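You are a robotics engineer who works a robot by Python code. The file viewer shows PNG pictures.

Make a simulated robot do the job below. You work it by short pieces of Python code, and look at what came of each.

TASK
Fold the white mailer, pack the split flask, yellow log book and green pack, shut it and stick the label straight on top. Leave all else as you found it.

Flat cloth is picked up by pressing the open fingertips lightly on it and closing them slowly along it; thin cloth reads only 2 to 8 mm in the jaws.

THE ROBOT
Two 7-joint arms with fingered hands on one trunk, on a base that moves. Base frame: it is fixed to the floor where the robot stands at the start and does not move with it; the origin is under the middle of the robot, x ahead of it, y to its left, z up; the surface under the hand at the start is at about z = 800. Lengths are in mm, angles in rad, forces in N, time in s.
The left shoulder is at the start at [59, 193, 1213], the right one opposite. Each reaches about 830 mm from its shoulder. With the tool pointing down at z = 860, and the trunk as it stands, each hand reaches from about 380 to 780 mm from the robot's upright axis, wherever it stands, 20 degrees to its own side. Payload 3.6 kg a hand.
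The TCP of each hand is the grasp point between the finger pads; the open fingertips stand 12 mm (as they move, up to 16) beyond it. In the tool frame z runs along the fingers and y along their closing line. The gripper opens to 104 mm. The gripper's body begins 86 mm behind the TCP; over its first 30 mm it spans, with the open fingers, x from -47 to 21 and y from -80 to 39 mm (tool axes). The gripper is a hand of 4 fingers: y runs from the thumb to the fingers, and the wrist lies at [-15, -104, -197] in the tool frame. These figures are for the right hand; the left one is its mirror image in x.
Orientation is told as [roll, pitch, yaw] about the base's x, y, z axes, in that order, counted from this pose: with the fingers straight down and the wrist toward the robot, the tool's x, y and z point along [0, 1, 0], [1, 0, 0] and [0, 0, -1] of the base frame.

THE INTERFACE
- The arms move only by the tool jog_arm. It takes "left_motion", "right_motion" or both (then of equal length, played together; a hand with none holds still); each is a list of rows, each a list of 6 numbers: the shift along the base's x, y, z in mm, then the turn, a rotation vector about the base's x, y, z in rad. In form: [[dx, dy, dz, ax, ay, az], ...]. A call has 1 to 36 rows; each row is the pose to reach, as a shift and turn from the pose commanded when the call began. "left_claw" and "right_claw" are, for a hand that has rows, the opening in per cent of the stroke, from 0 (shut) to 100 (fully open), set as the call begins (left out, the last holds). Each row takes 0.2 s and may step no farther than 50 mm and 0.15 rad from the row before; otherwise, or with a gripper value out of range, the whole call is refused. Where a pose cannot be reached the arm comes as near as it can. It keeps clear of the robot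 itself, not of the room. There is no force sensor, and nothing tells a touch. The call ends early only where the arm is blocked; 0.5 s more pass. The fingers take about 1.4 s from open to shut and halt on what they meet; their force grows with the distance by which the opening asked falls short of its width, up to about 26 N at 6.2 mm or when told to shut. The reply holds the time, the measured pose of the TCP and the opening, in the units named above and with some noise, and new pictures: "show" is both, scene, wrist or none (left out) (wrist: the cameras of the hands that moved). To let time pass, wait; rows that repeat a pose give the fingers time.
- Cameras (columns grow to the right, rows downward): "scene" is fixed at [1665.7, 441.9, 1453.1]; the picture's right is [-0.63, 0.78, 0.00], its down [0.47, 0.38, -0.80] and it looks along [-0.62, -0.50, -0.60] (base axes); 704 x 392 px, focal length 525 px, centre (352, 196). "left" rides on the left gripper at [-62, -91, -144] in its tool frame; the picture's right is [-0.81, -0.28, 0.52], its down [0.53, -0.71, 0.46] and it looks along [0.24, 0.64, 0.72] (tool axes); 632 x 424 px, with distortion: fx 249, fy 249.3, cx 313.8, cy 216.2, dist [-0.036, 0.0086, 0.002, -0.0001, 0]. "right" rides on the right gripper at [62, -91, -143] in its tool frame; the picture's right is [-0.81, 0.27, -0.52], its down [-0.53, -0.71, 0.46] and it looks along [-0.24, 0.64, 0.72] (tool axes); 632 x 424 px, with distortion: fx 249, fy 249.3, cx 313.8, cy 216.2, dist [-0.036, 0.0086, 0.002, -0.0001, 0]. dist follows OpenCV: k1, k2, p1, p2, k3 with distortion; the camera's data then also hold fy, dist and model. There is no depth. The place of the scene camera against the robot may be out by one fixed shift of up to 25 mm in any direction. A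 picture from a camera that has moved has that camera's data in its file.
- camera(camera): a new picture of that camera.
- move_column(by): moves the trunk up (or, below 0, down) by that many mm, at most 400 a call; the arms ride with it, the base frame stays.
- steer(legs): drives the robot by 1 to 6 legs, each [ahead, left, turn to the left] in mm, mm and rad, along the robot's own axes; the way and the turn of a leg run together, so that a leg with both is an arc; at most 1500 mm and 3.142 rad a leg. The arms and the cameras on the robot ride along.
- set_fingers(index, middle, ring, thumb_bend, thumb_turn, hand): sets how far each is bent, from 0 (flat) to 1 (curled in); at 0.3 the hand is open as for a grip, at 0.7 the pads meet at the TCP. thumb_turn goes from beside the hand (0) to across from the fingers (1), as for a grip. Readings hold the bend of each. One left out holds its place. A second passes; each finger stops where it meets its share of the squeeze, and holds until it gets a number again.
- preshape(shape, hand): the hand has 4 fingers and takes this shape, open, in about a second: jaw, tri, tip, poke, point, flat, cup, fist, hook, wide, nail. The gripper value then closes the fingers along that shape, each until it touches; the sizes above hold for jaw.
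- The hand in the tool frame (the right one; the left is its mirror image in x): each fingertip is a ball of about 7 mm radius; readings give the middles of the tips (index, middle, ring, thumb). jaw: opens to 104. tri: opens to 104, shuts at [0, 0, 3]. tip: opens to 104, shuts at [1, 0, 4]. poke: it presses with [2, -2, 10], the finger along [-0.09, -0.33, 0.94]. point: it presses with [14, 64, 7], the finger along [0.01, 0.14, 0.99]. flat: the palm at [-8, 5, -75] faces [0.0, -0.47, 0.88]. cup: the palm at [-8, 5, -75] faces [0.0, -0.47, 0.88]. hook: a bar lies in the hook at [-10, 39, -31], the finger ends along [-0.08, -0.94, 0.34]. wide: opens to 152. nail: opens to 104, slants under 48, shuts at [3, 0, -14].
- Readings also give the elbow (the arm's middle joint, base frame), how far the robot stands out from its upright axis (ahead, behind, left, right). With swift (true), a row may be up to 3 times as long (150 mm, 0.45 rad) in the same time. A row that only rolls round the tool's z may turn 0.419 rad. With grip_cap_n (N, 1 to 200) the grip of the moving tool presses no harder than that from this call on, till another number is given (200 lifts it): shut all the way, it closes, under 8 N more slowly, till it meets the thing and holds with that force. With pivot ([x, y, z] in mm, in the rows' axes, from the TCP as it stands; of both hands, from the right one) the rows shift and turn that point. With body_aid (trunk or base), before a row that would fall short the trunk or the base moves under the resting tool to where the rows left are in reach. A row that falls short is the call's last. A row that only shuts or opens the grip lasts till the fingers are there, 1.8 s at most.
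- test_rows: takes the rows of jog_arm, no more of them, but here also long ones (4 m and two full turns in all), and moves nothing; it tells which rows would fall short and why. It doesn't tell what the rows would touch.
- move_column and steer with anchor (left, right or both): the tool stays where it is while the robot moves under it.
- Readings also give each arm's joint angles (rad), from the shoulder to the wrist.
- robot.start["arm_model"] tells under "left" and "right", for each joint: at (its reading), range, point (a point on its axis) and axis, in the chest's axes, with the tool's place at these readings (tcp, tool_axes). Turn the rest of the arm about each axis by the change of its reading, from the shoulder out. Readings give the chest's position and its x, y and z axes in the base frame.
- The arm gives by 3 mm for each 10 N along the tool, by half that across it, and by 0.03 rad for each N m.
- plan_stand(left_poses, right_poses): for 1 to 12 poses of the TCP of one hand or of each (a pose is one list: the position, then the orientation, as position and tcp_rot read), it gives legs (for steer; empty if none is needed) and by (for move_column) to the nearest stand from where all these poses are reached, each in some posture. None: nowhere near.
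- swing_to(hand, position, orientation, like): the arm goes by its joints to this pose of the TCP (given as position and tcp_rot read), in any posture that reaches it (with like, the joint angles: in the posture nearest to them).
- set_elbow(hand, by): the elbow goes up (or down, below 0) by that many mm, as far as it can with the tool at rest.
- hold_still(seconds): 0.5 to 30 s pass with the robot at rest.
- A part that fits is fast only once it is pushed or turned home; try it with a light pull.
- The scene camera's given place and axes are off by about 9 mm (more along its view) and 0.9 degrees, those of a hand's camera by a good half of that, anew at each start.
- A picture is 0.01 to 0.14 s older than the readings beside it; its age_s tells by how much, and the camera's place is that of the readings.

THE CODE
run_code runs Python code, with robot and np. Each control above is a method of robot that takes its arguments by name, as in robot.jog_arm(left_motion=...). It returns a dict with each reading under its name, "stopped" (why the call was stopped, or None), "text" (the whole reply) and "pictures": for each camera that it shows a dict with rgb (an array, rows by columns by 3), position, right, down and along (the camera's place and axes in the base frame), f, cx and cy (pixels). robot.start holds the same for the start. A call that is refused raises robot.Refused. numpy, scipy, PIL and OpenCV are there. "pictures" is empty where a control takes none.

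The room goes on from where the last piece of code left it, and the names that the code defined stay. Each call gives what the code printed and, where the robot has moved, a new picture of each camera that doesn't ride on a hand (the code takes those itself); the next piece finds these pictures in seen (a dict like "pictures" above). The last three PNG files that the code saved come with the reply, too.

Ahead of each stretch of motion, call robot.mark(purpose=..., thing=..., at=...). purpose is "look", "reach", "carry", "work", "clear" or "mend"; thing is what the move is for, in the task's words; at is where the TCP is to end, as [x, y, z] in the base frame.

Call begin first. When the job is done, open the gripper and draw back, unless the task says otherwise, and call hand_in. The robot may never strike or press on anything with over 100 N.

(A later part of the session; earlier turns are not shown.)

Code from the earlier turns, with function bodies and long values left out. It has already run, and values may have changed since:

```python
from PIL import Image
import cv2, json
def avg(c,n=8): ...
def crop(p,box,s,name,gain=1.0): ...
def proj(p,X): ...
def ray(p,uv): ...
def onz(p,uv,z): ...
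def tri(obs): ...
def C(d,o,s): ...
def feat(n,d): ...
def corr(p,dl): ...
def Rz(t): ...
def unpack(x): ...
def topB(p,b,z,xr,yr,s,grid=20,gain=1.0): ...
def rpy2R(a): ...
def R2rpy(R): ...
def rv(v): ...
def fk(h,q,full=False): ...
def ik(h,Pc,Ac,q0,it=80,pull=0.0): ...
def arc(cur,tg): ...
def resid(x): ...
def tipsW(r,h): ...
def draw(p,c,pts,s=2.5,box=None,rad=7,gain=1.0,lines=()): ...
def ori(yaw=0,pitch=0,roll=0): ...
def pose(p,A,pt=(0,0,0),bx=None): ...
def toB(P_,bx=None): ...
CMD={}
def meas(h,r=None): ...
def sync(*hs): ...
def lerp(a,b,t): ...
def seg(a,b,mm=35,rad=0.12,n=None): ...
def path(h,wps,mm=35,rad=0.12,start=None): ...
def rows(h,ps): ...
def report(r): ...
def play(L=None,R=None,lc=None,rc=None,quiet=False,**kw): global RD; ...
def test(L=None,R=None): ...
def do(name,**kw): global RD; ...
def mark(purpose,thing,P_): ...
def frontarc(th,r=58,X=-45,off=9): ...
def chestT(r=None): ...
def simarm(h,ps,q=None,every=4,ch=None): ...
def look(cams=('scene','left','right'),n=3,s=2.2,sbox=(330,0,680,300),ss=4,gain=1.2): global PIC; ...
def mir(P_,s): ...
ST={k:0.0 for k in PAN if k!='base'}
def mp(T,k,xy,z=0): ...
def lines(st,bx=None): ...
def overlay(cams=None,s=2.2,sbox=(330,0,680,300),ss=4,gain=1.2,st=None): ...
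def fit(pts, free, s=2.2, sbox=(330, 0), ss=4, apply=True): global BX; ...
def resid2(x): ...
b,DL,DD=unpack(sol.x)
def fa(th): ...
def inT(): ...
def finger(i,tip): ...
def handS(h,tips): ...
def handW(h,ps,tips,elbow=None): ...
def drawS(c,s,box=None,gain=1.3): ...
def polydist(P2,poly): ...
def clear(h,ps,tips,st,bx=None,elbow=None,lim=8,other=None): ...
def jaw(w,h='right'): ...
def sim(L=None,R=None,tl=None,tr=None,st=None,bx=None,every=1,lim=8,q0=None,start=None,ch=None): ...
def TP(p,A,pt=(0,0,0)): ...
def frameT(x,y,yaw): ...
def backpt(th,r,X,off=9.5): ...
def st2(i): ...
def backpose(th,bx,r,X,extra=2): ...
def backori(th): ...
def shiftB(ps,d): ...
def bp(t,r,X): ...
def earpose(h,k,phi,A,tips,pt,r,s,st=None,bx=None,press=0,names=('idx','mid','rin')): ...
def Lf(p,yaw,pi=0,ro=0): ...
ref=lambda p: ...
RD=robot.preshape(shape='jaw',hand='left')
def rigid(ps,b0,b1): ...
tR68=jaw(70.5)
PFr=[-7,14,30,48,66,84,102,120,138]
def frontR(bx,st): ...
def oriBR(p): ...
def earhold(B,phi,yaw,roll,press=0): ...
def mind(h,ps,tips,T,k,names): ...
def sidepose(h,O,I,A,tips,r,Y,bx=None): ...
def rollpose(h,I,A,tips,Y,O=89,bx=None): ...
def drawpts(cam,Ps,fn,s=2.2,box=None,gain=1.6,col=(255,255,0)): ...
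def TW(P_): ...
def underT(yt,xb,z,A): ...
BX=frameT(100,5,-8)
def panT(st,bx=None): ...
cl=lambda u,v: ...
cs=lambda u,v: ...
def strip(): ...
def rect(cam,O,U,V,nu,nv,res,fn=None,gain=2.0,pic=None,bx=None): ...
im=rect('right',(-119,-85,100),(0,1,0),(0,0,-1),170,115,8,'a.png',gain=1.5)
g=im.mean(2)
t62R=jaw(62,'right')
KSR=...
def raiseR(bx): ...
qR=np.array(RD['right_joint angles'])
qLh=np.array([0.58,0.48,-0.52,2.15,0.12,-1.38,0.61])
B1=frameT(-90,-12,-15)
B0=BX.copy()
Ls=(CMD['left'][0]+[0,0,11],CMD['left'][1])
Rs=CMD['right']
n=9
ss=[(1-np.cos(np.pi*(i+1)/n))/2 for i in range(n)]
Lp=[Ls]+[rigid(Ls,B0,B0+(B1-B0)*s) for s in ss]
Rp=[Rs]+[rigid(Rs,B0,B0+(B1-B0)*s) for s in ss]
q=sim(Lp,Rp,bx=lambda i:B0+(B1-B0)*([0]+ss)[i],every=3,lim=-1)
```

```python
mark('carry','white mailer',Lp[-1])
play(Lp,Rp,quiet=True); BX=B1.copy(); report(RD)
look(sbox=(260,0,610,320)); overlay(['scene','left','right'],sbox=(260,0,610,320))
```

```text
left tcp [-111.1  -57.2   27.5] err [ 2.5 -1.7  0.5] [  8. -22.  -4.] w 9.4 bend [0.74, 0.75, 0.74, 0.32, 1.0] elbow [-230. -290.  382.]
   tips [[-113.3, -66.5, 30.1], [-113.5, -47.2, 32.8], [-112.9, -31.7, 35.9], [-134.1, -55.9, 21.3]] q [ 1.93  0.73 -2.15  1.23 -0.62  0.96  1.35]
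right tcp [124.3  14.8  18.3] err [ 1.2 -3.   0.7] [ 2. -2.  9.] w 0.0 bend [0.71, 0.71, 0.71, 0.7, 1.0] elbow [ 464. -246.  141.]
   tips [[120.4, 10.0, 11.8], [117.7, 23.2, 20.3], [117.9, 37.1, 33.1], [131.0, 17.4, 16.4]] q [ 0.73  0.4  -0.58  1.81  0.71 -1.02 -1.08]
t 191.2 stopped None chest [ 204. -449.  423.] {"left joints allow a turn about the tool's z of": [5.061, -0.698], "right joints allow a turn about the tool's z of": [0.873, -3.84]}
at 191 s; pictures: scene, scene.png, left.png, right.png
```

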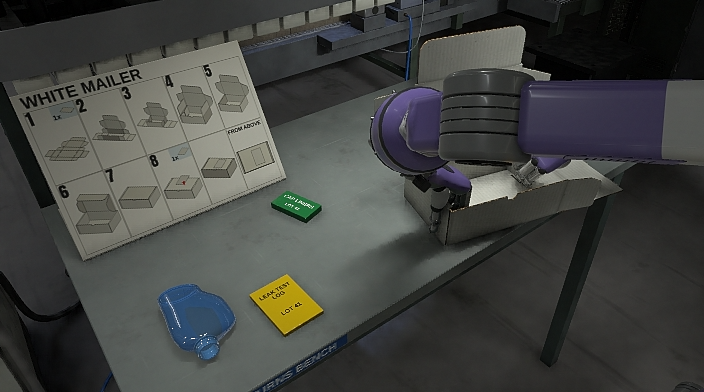

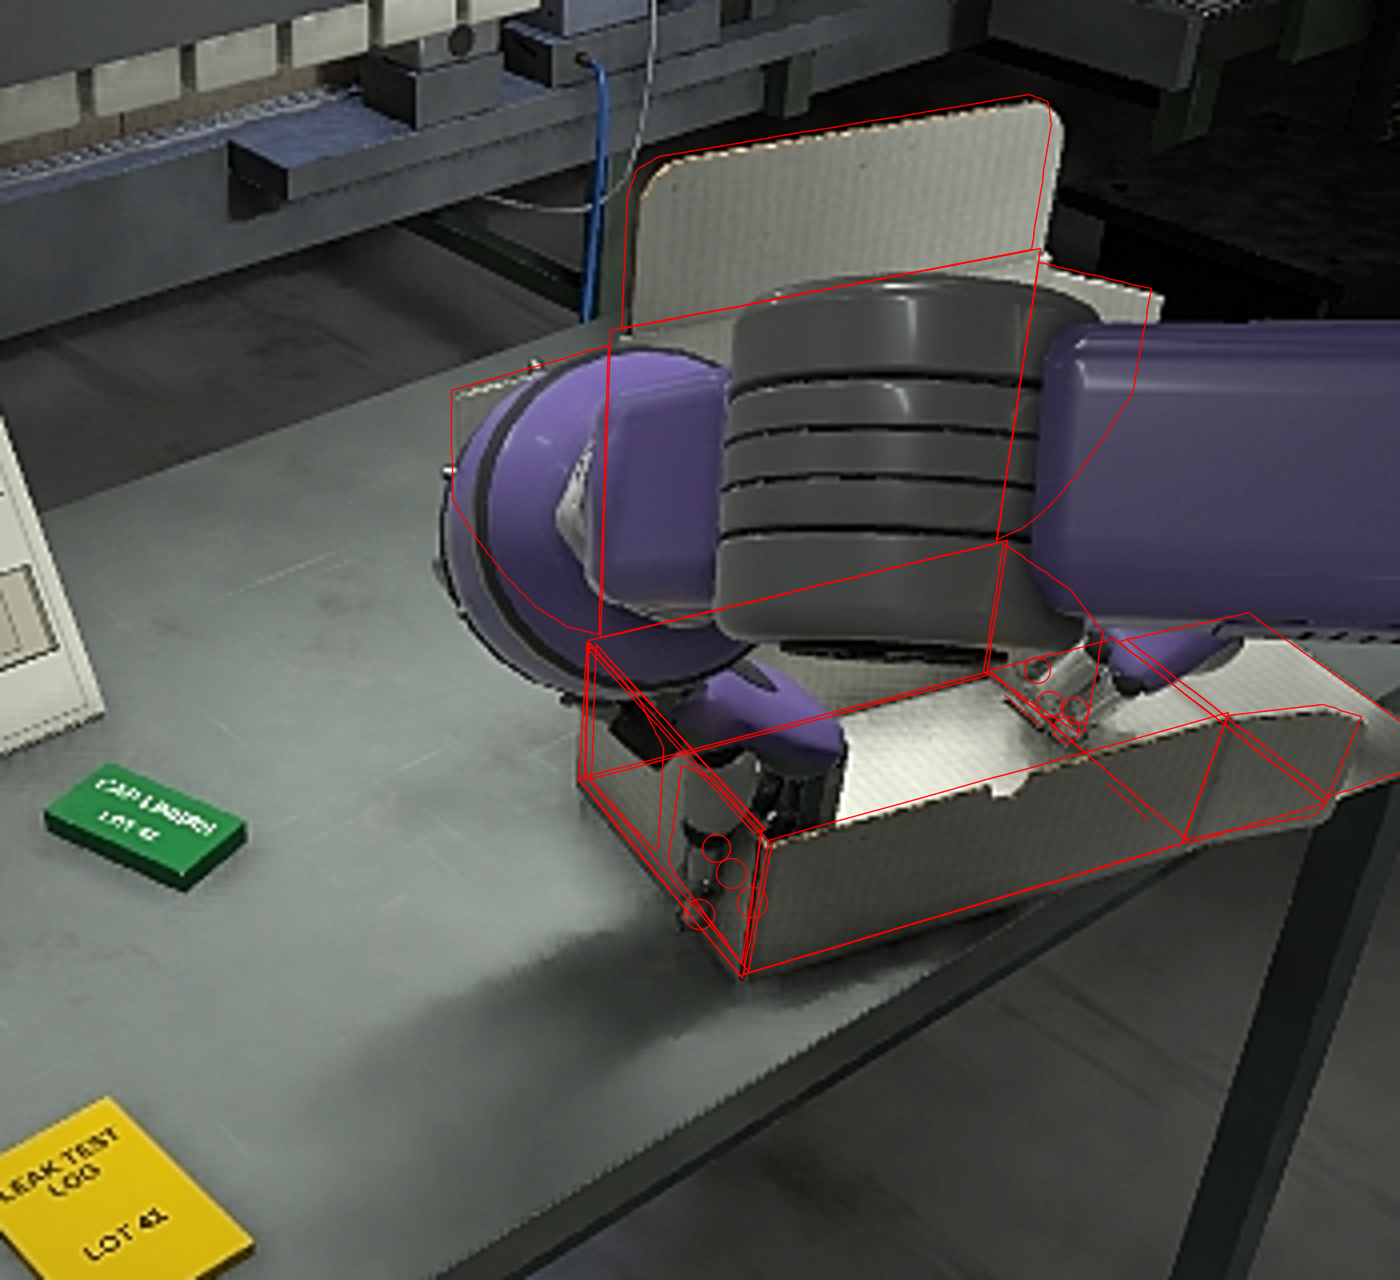

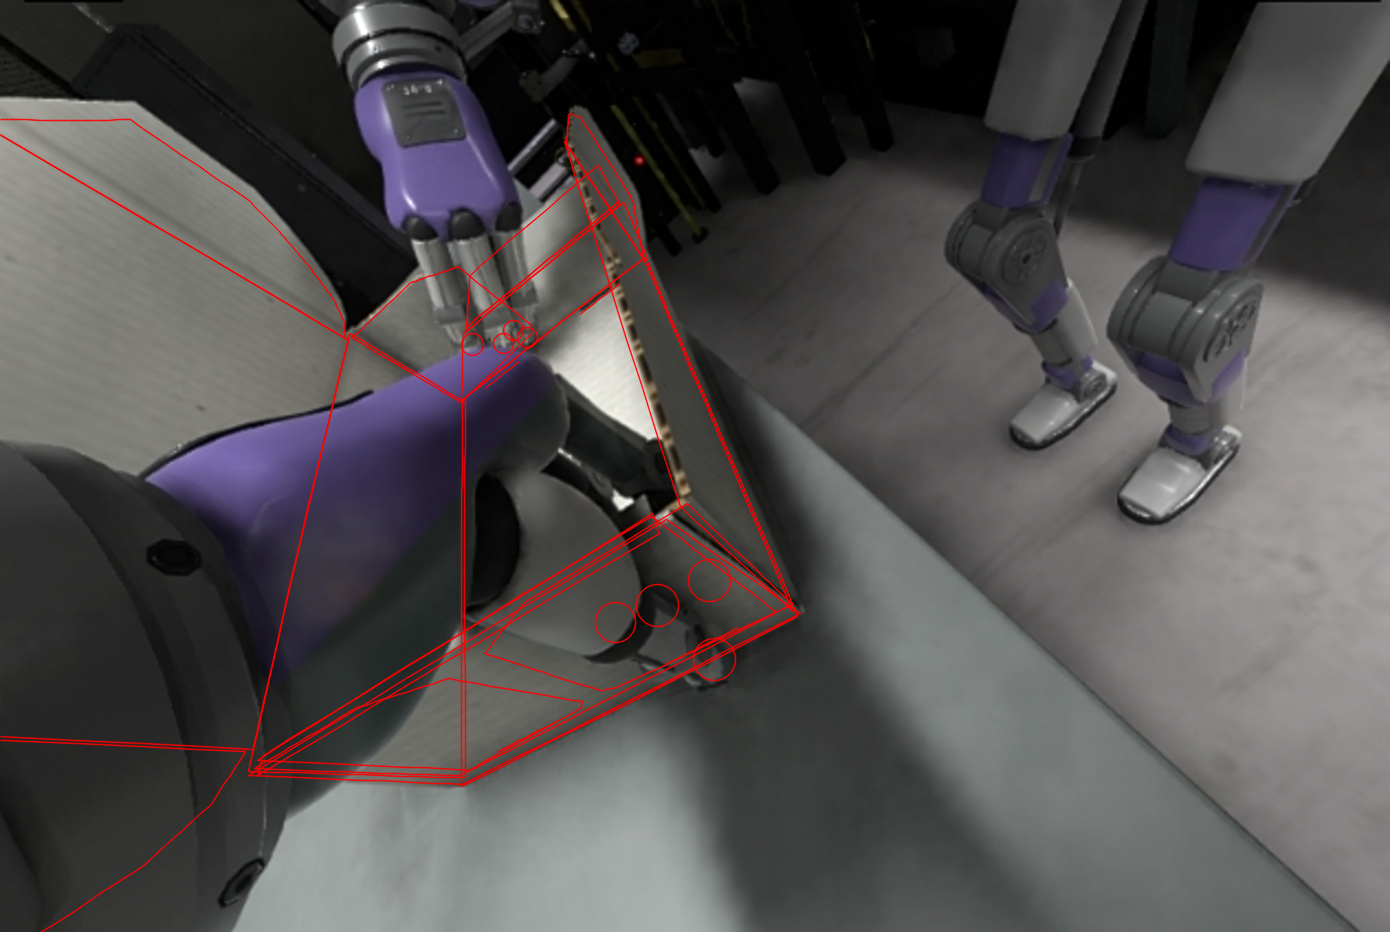

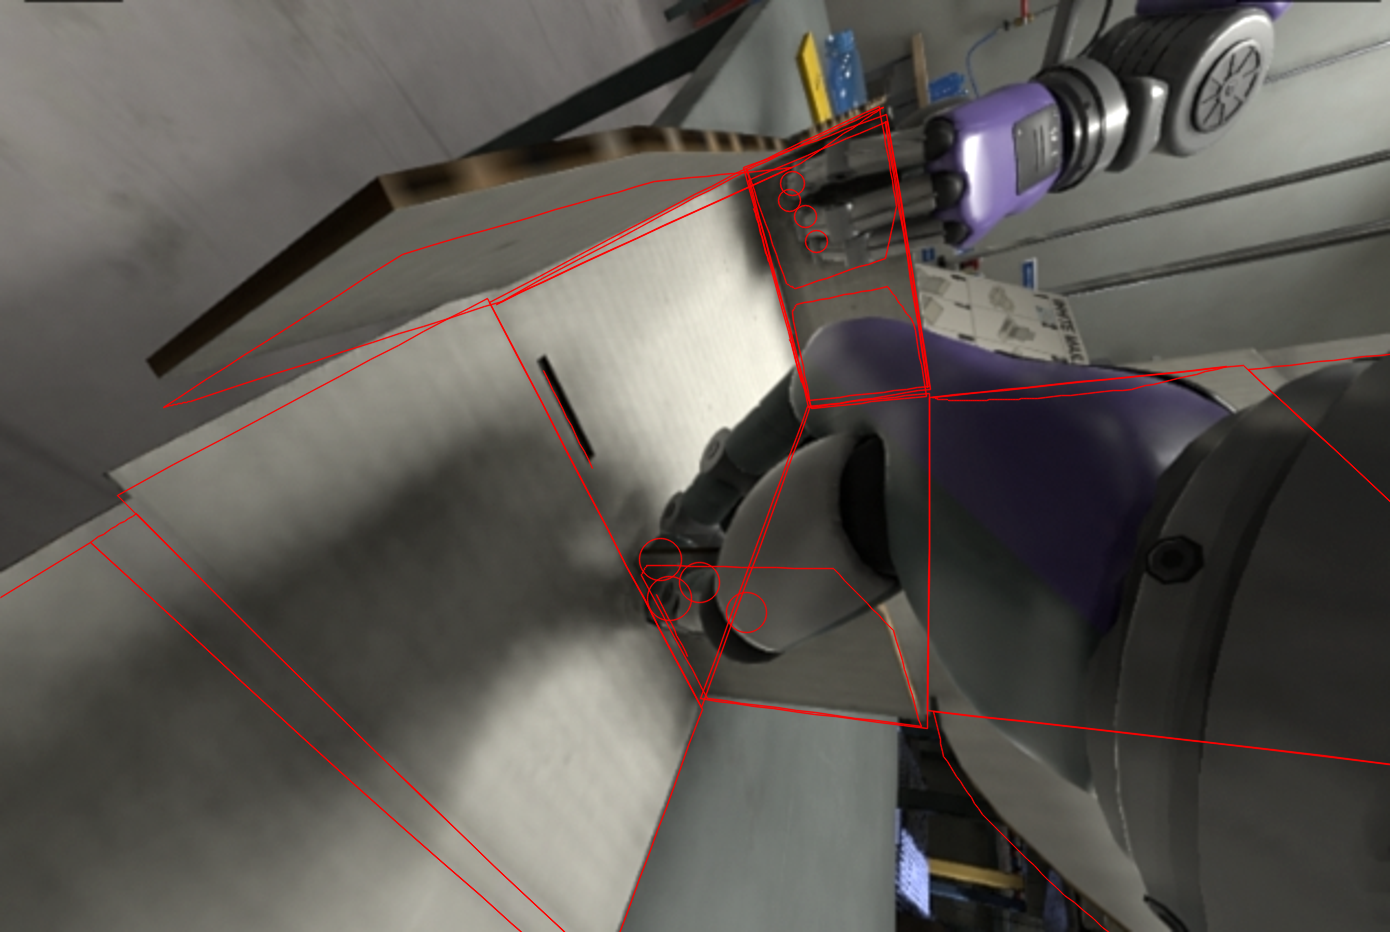

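```python
G=pose((-119,-53,38),ori(-88,-2,0))
mark('clear','white mailer left inner wall',G)
play(L=path('left',[G],mm=5),lc=45)
look(('left','right','scene'),n=5,sbox=(260,0,610,320))
crop(PIC['left'],(180,160,400,380),5,'l2.png',2.2)
rect('right',(-119,-85,100),(0,1,0),(0,0,-1),170,115,8,'a.png',gain=2.2);
```

```text
left tcp [-118.3  -55.4   37.6] err [ 0.7 -2.4 -0.4] [ 2. -2.  4.] w 21.7 bend [0.66, 0.68, 0.67, 0.66, 1.0] elbow [-235. -288.  389.]
   tips [[-103.7, -66.6, 35.8], [-105.9, -44.5, 36.5], [-104.3, -30.4, 39.9], [-144.5, -55.3, 33.6]] q [ 1.96  0.74 -2.15  1.23 -0.63  0.98  1.37]
right tcp [125.2  15.8  18.7] err [ 2.1 -1.9  1.1] [ 3. -1.  7.] w 0.0 bend [0.71, 0.71, 0.71, 0.7, 1.0] elbow [ 461. -246.  144.]
   tips [[121.3, 11.1, 12.2], [120.2, 25.6, 19.7], [118.8, 38.2, 33.5], [131.9, 18.5, 16.8]] q [ 0.73  0.4  -0.58  1.81  0.71 -1.01 -1.08]
t 192.3 stopped None chest [ 204. -449.  423.] {"left joints allow a turn about the tool's z of": [5.061, -0.873]}
at 193 s; pictures: scene, scene.png, l2.png, a.png
```

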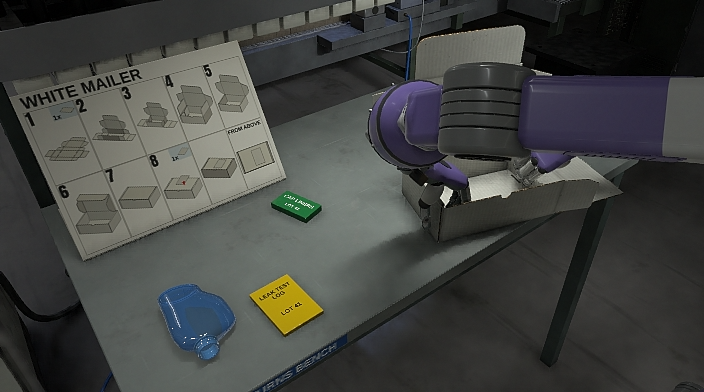

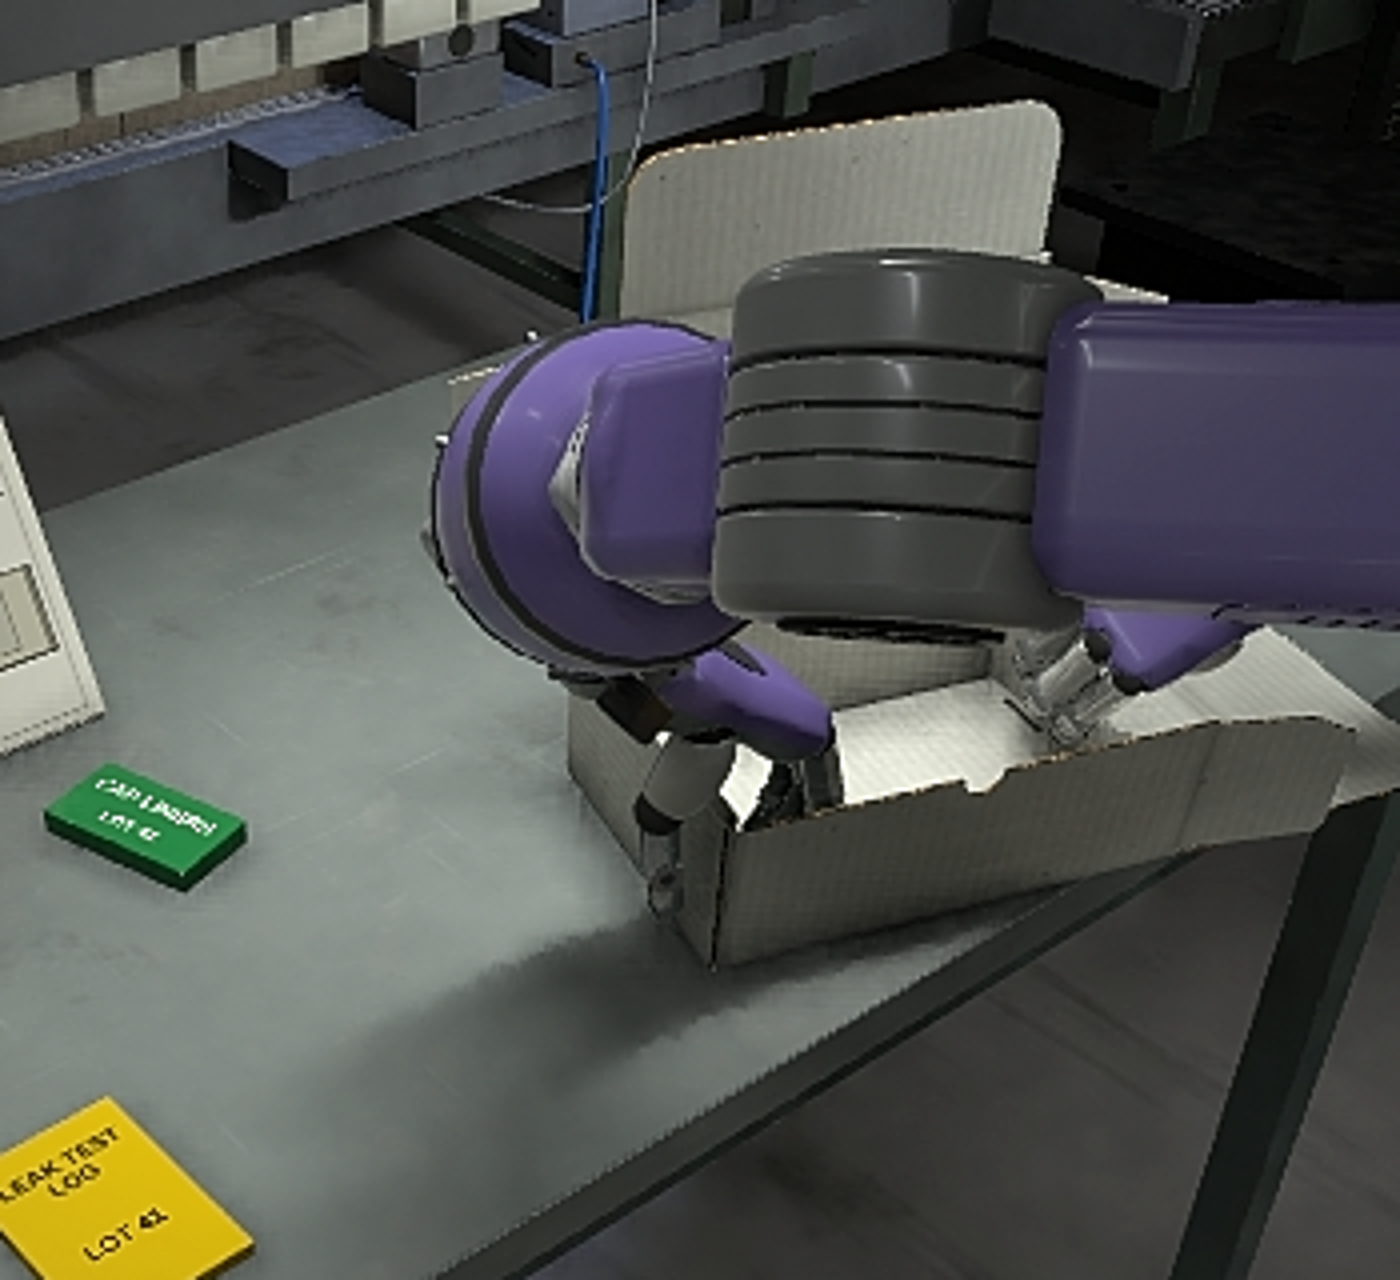

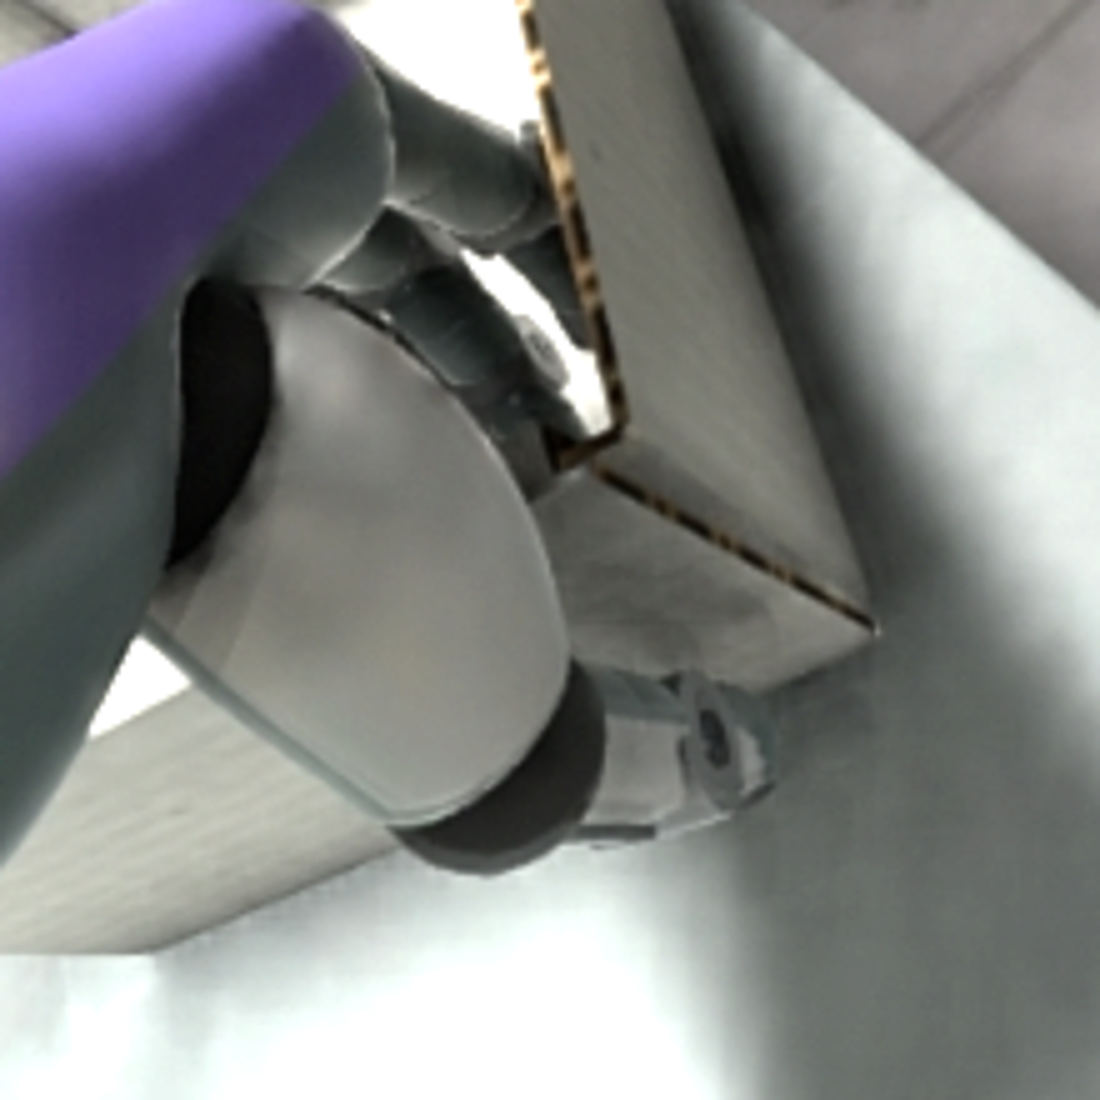

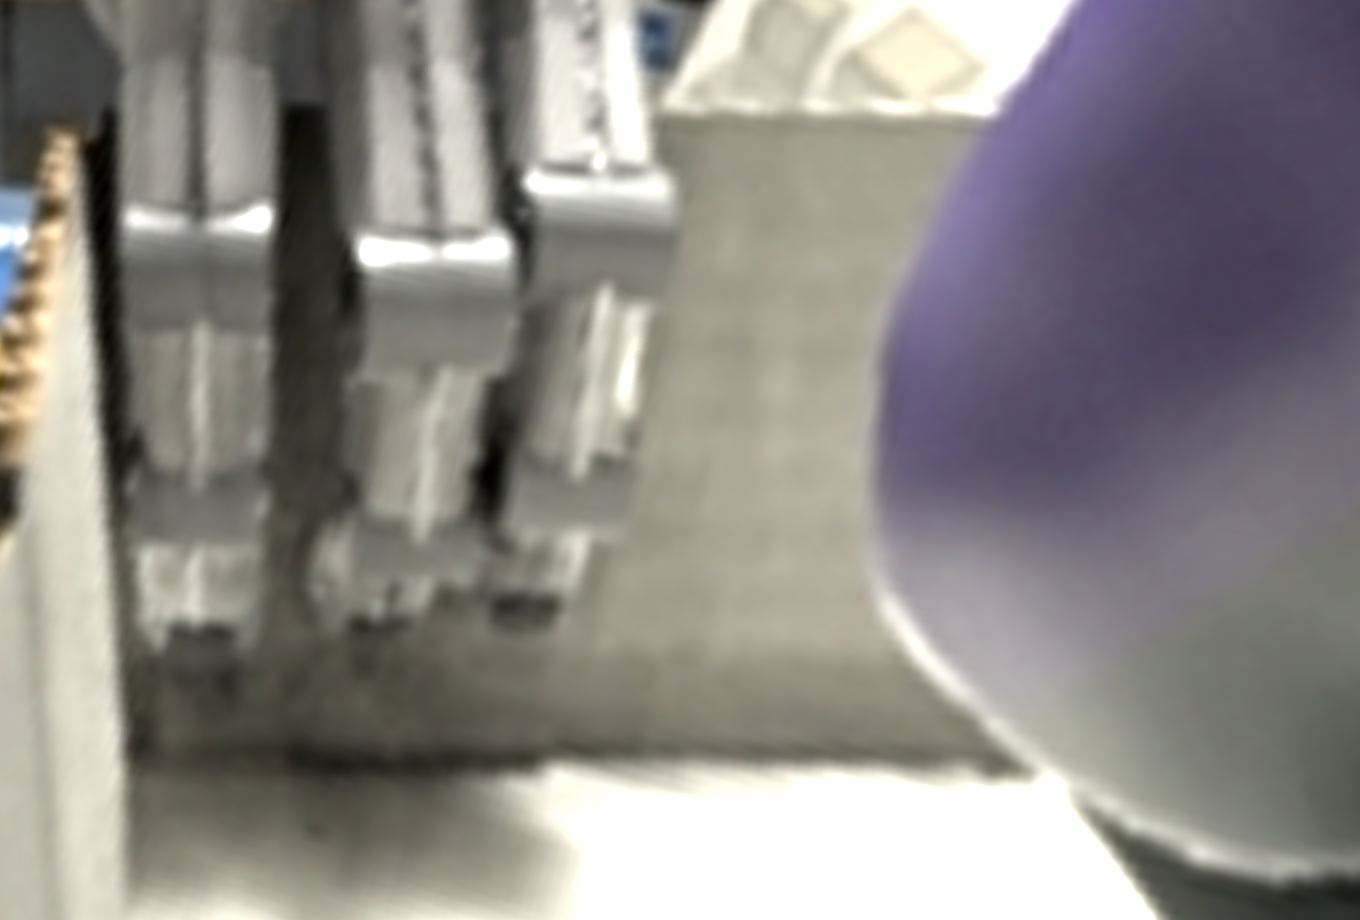

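```python
r=robot.camera(camera='left'); print([k for k in r.keys()][:8])
if 'left_position' in r: RD=r
report(RD)
look(sbox=(260,0,610,320)); overlay(['left','right'],sbox=(260,0,610,320))
```

```text
['stopped', 'text', 'taken', 'pictures']
left tcp [-118.3  -55.4   37.6] err [ 0.7 -2.4 -0.4] [ 2. -2.  4.] w 21.7 bend [0.66, 0.68, 0.67, 0.66, 1.0] elbow [-235. -288.  389.]
   tips [[-103.7, -66.6, 35.8], [-105.9, -44.5, 36.5], [-104.3, -30.4, 39.9], [-144.5, -55.3, 33.6]] q [ 1.96  0.74 -2.15  1.23 -0.63  0.98  1.37]
right tcp [125.2  15.8  18.7] err [ 2.1 -1.9  1.1] [ 3. -1.  7.] w 0.0 bend [0.71, 0.71, 0.71, 0.7, 1.0] elbow [ 461. -246.  144.]
   tips [[121.3, 11.1, 12.2], [120.2, 25.6, 19.7], [118.8, 38.2, 33.5], [131.9, 18.5, 16.8]] q [ 0.73  0.4  -0.58  1.81  0.71 -1.01 -1.08]
t 192.3 stopped None chest [ 204. -449.  423.] {"left joints allow a turn about the tool's z of": [5.061, -0.873]}
at 193 s; pictures: scene.png, left.png, right.png
```

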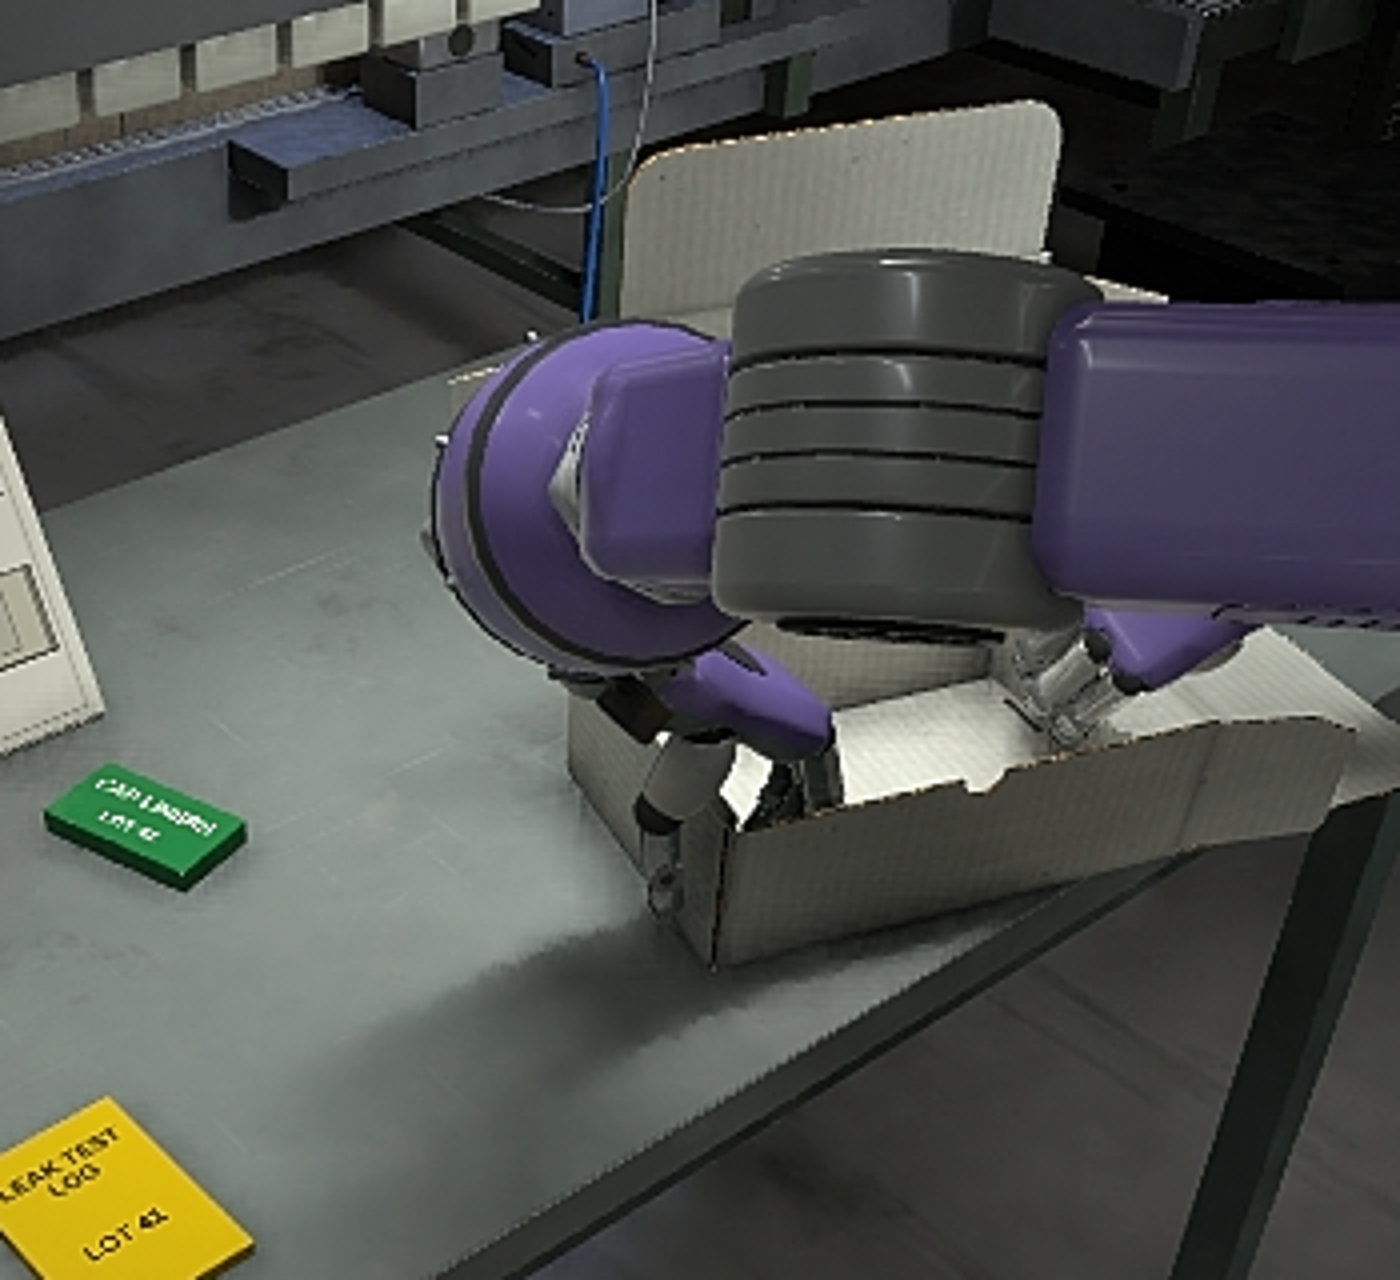

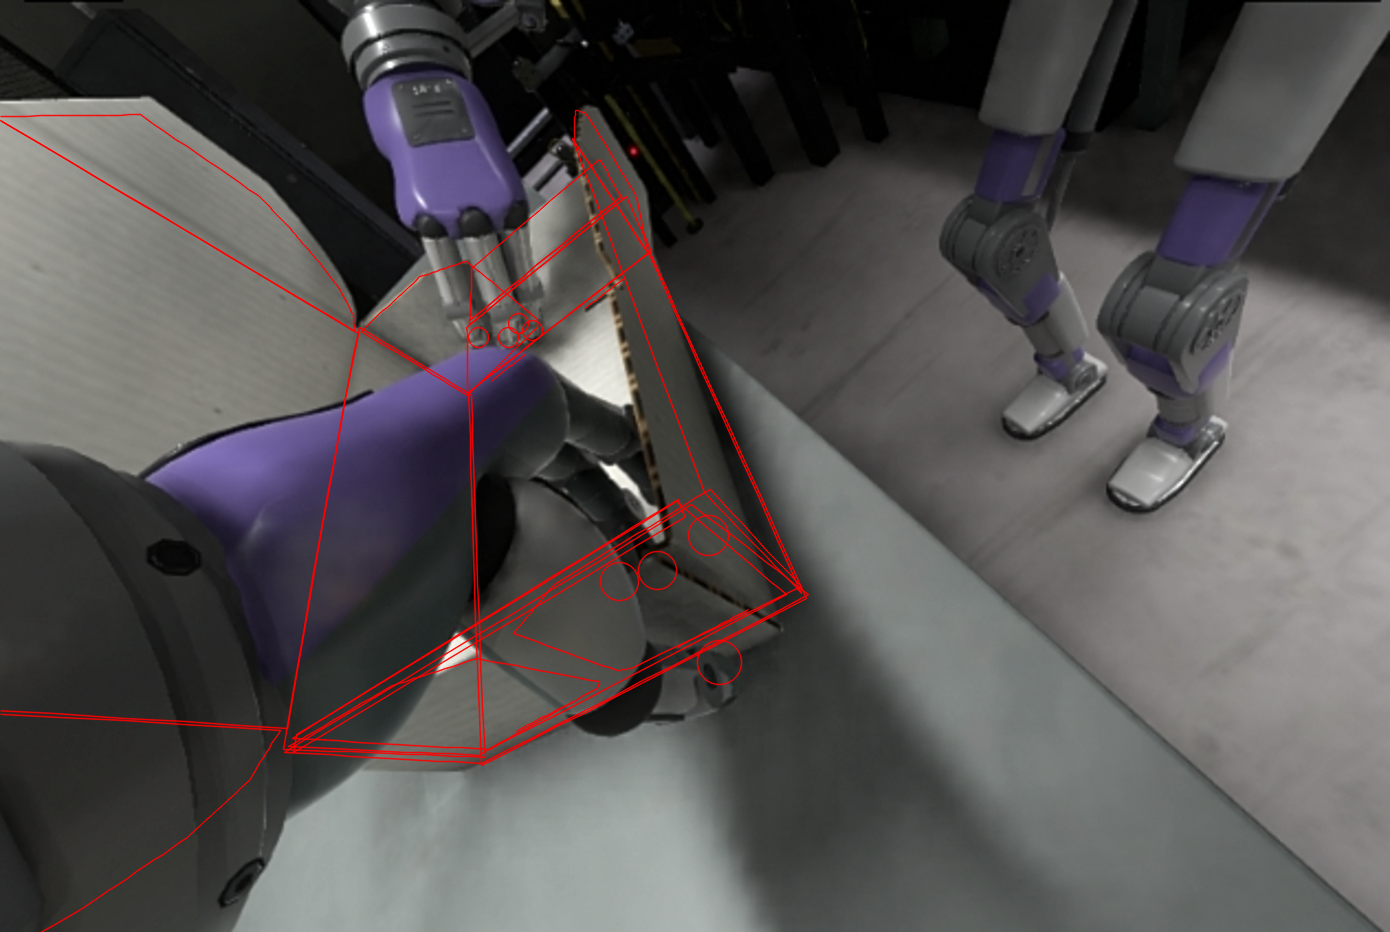

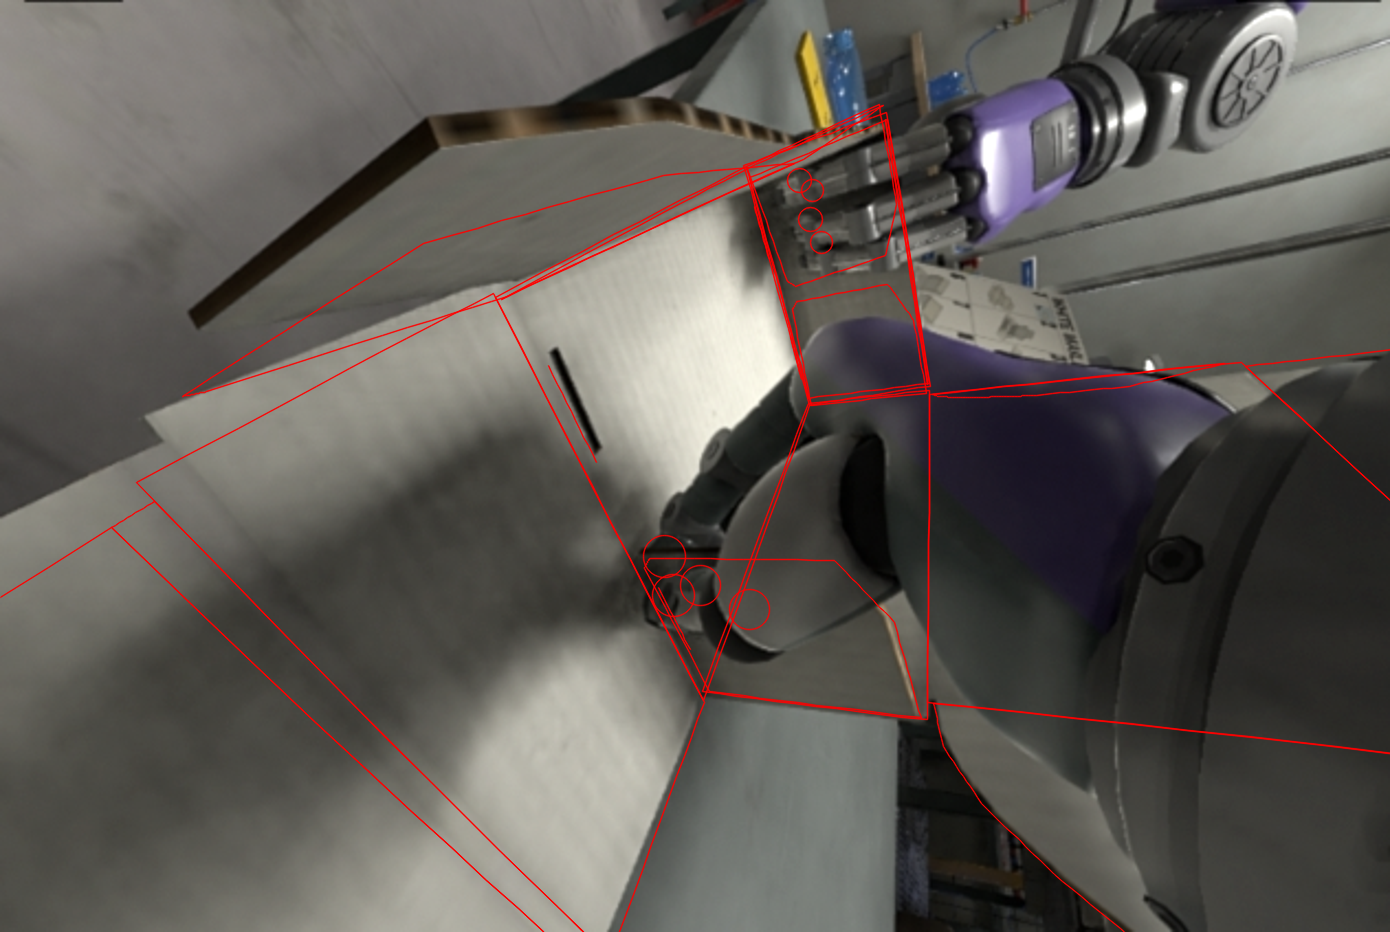

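```python
SB=(260,0)
pts=[('right','B',(123.2,165),(926,717)),('right','Or',(210,-83),(146,415)),('right','base',(119.7,-60),(555,350)),('right','base',(119.7,-27),(598,450)),
('left','Ol',(-126.3,-83),(781,628)),('left','Ol',(-210,-83),(655,558)),('left','Ol',(-126.3,83),(465,770)),('left','F',(-123.2,-164.8),(667,540)),('left','B',(123.2,165),(357,328)),('left','base',(119.7,-27),(586,310)),
('scene','Ol',(-126.3,-83),(714,969)),('scene','Ol',(-126.3,83),(569,768)),('scene','F',(-123.2,-164.8),(738,830)),('scene','F',(123.2,-82),(1178,851)),('scene','F',(123.2,-164.8),(1217,720))]
st,bx=fit(pts,['x','y','yaw','Ol','B','F'],sbox=SB); inT(); report(RD)
PIC['right']=avg('right',16)
im=rect('right',(-119,-85,100),(0,1,0),(0,0,-1),170,115,8,'a.png',gain=1.5)
print(toB(PIC['right']['position']),toB(PIC['left']['position']))
overlay(['left','right'])
```

```text
{'x': -1.7, 'y': 5.3, 'yaw': -3.5, 'Ol': 88.8, 'B': 87.7, 'F': 86.1} res [2.5 2.  0.4 0.4 1.6 0.8 2.7 0.3 4.3 1.3 1.2 1.7 1.  1.3 0.8]
box in table frame [-90.2  -6.4   0. ] -18.5
left tcp [-112.8  -67.7   37.6] err [ 0.8 -2.4 -0.4] [ 2. -2.  4.] w 21.7 bend [0.66, 0.68, 0.67, 0.66, 1.0] elbow [-215. -307.  389.]
   tips [[-97.5, -78.0, 35.8], [-101.0, -56.0, 36.5], [-100.3, -41.9, 39.9], [-138.9, -69.2, 33.6]] q [ 1.96  0.74 -2.15  1.23 -0.63  0.98  1.37]
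right tcp [126.   18.2  18.7] err [ 2.2 -1.8  1.1] [ 3. -1.  7.] w 0.0 bend [0.71, 0.71, 0.71, 0.7, 1.0] elbow [ 477. -223.  144.]
   tips [[122.4, 13.3, 12.2], [120.4, 27.7, 19.7], [118.2, 40.1, 33.5], [132.5, 21.2, 16.8]] q [ 0.73  0.4  -0.58  1.81  0.71 -1.01 -1.08]
t 192.3 stopped None chest [ 233. -441.  423.] {"left joints allow a turn about the tool's z of": [5.061, -0.873]}
[247.17 -84.9  105.5 ] [-193.6  -137.06  184.  ]
at 193 s; pictures: a.png, left.png, right.png
```

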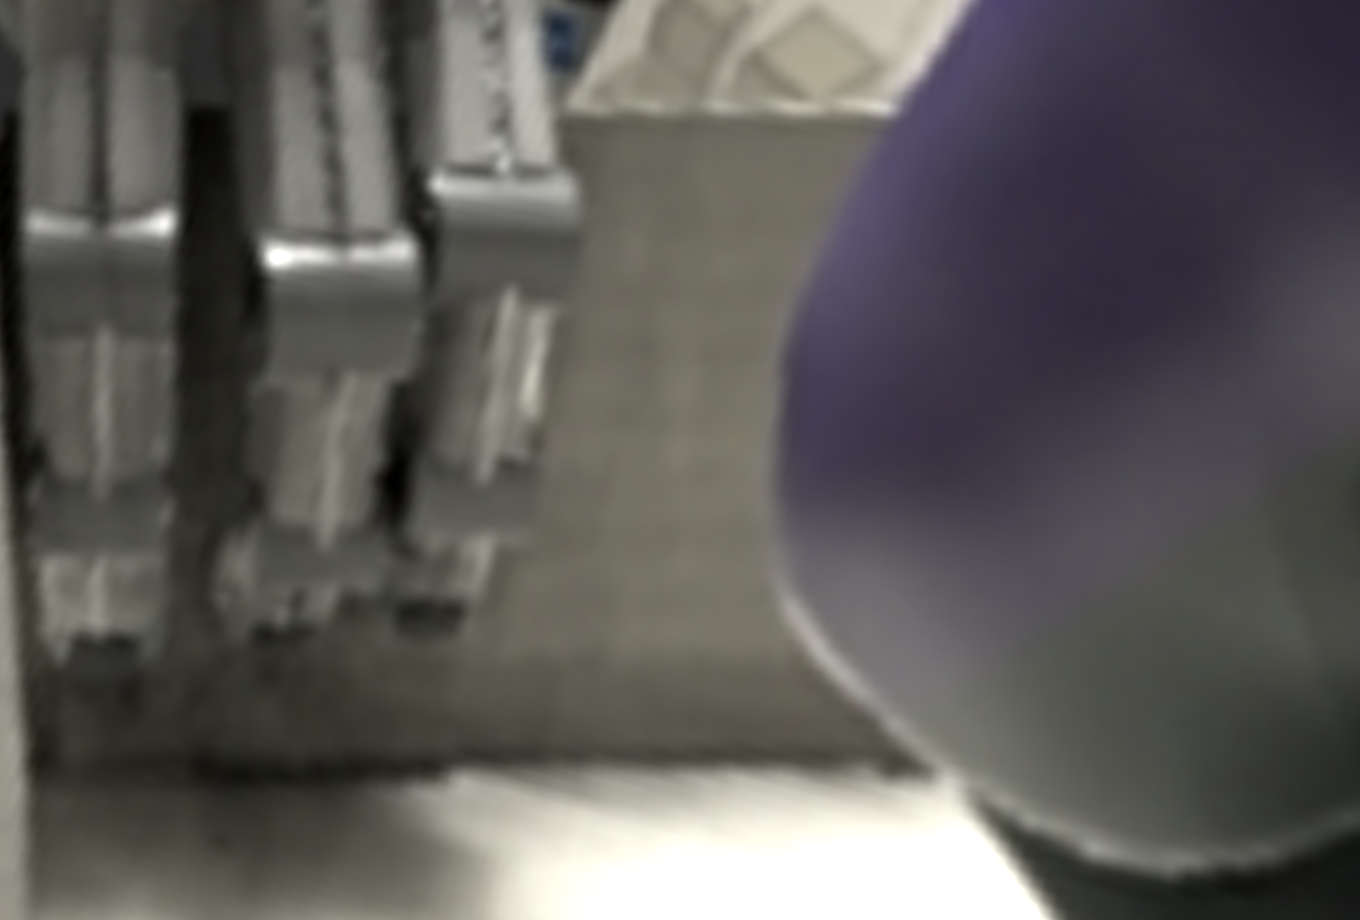

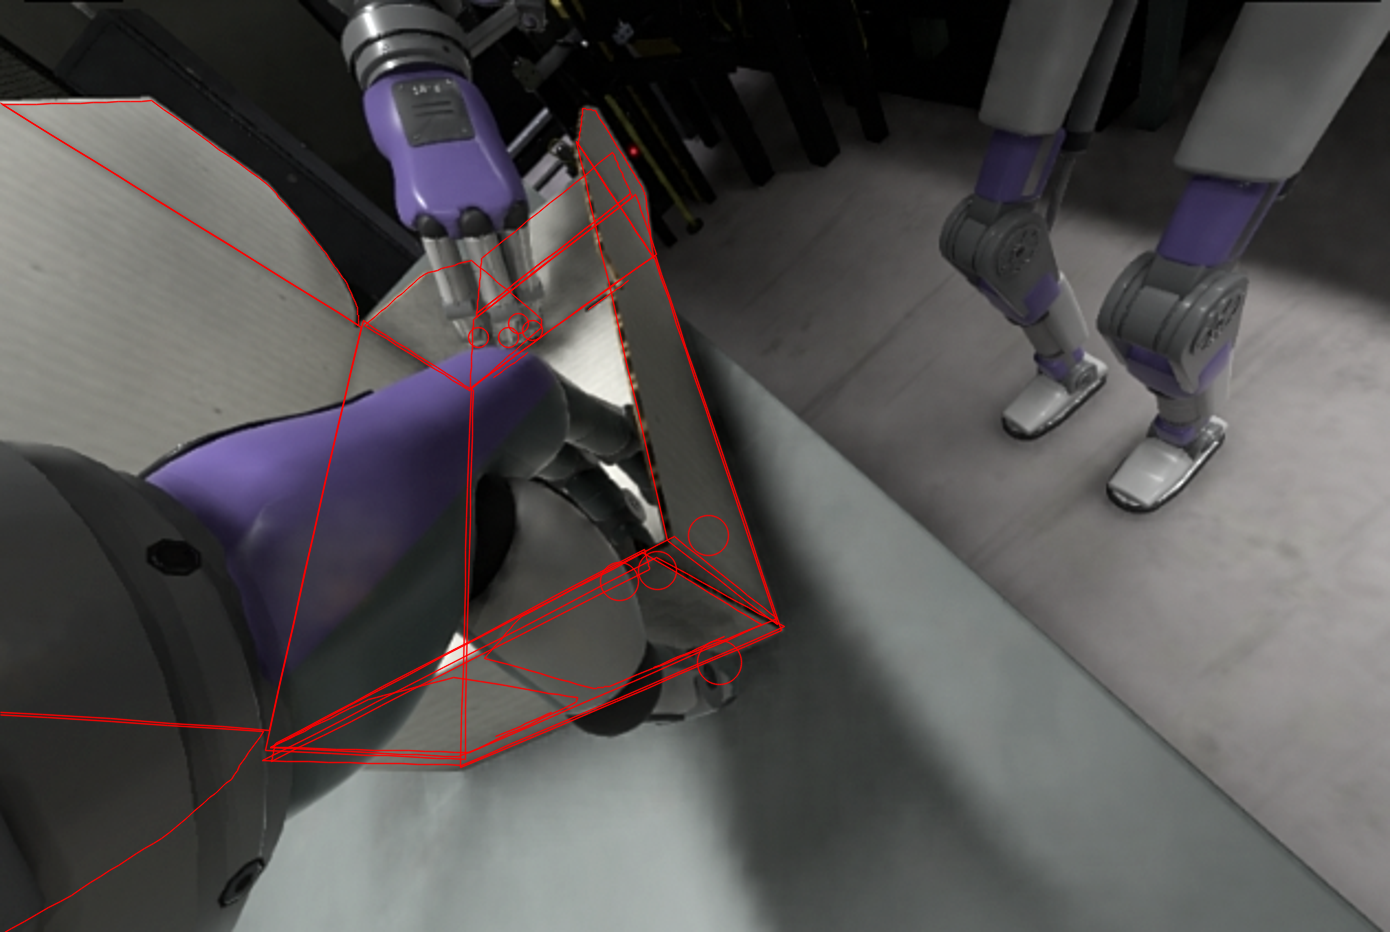

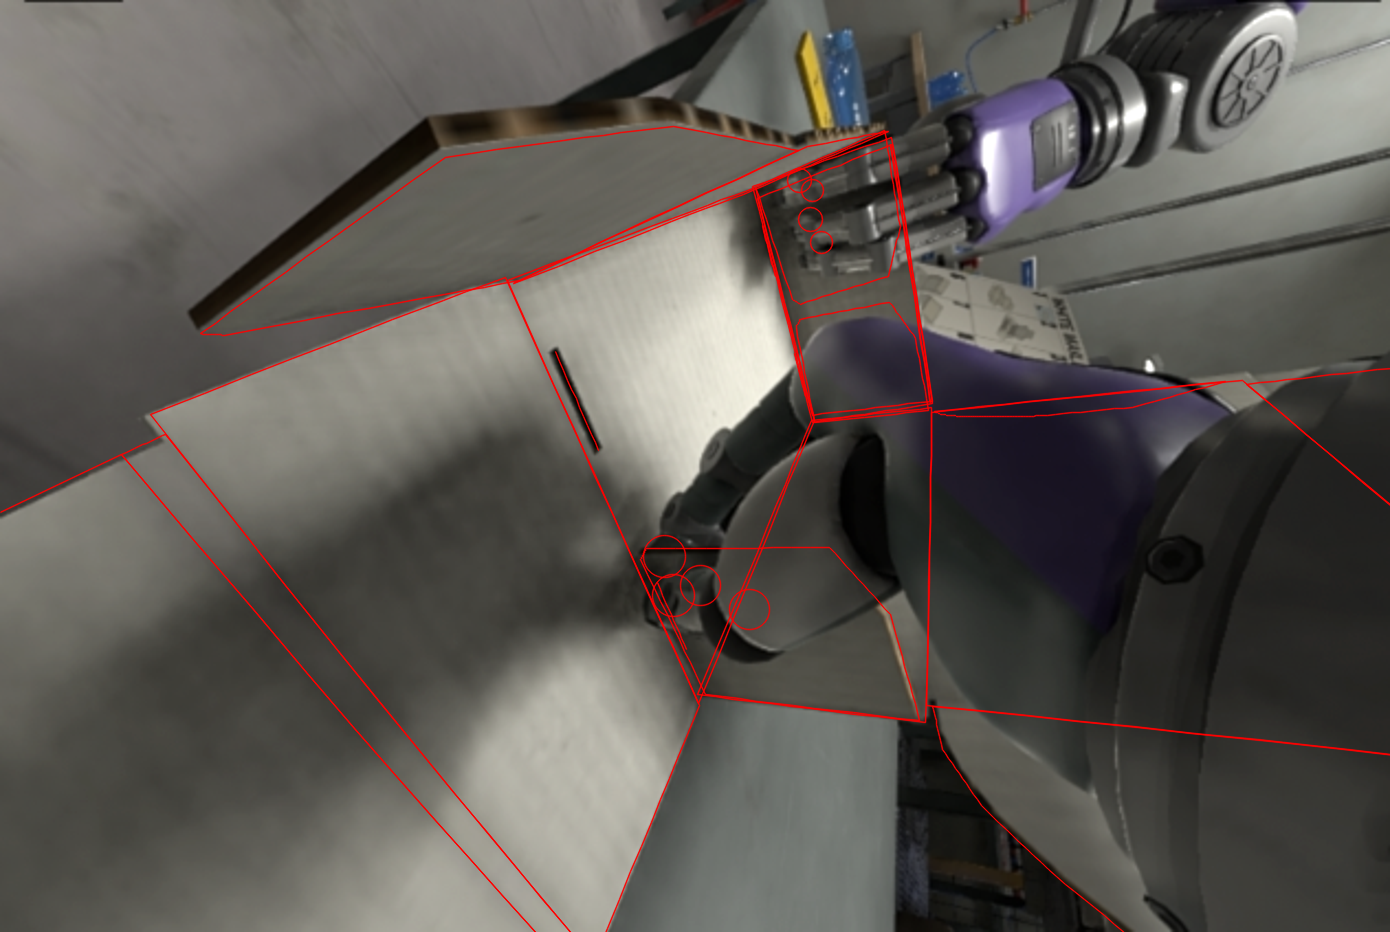

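```python
t47=jaw(47,'left'); A=ori(-86,6,0); pt=(t47[0]+t47[1])/2
up=(CMD['left'][0]+[0,0,66],CMD['left'][1])
over=pose((-122.3,-36,104),A,pt); on=pose((-122.3,-36,95),A,pt)
Lp=path('left',[up+(22,),over+(18,)],mm=20)
sim(L=Lp,tl=t47,lim=6); test(L=Lp+[on])
```

```text
0  L q4=1.3 q6=1.0 {}
1  L q4=1.3 q6=1.0 {}
2  L q4=1.3 q6=1.1 {}
3  L q4=1.2 q6=1.1 {}
4  L q4=1.1 q6=1.2 {}
5  L q4=0.9 q6=1.4 {}
test: every row is in reach
left fingertips at the last pose, as now bent (base frame): [[998.0, 77.0, 897.0], [993.0, 57.0, 898.0], [978.0, 46.0, 902.0], [1050.0, 38.0, 891.0]]
at 193 s; pictures: scene
```

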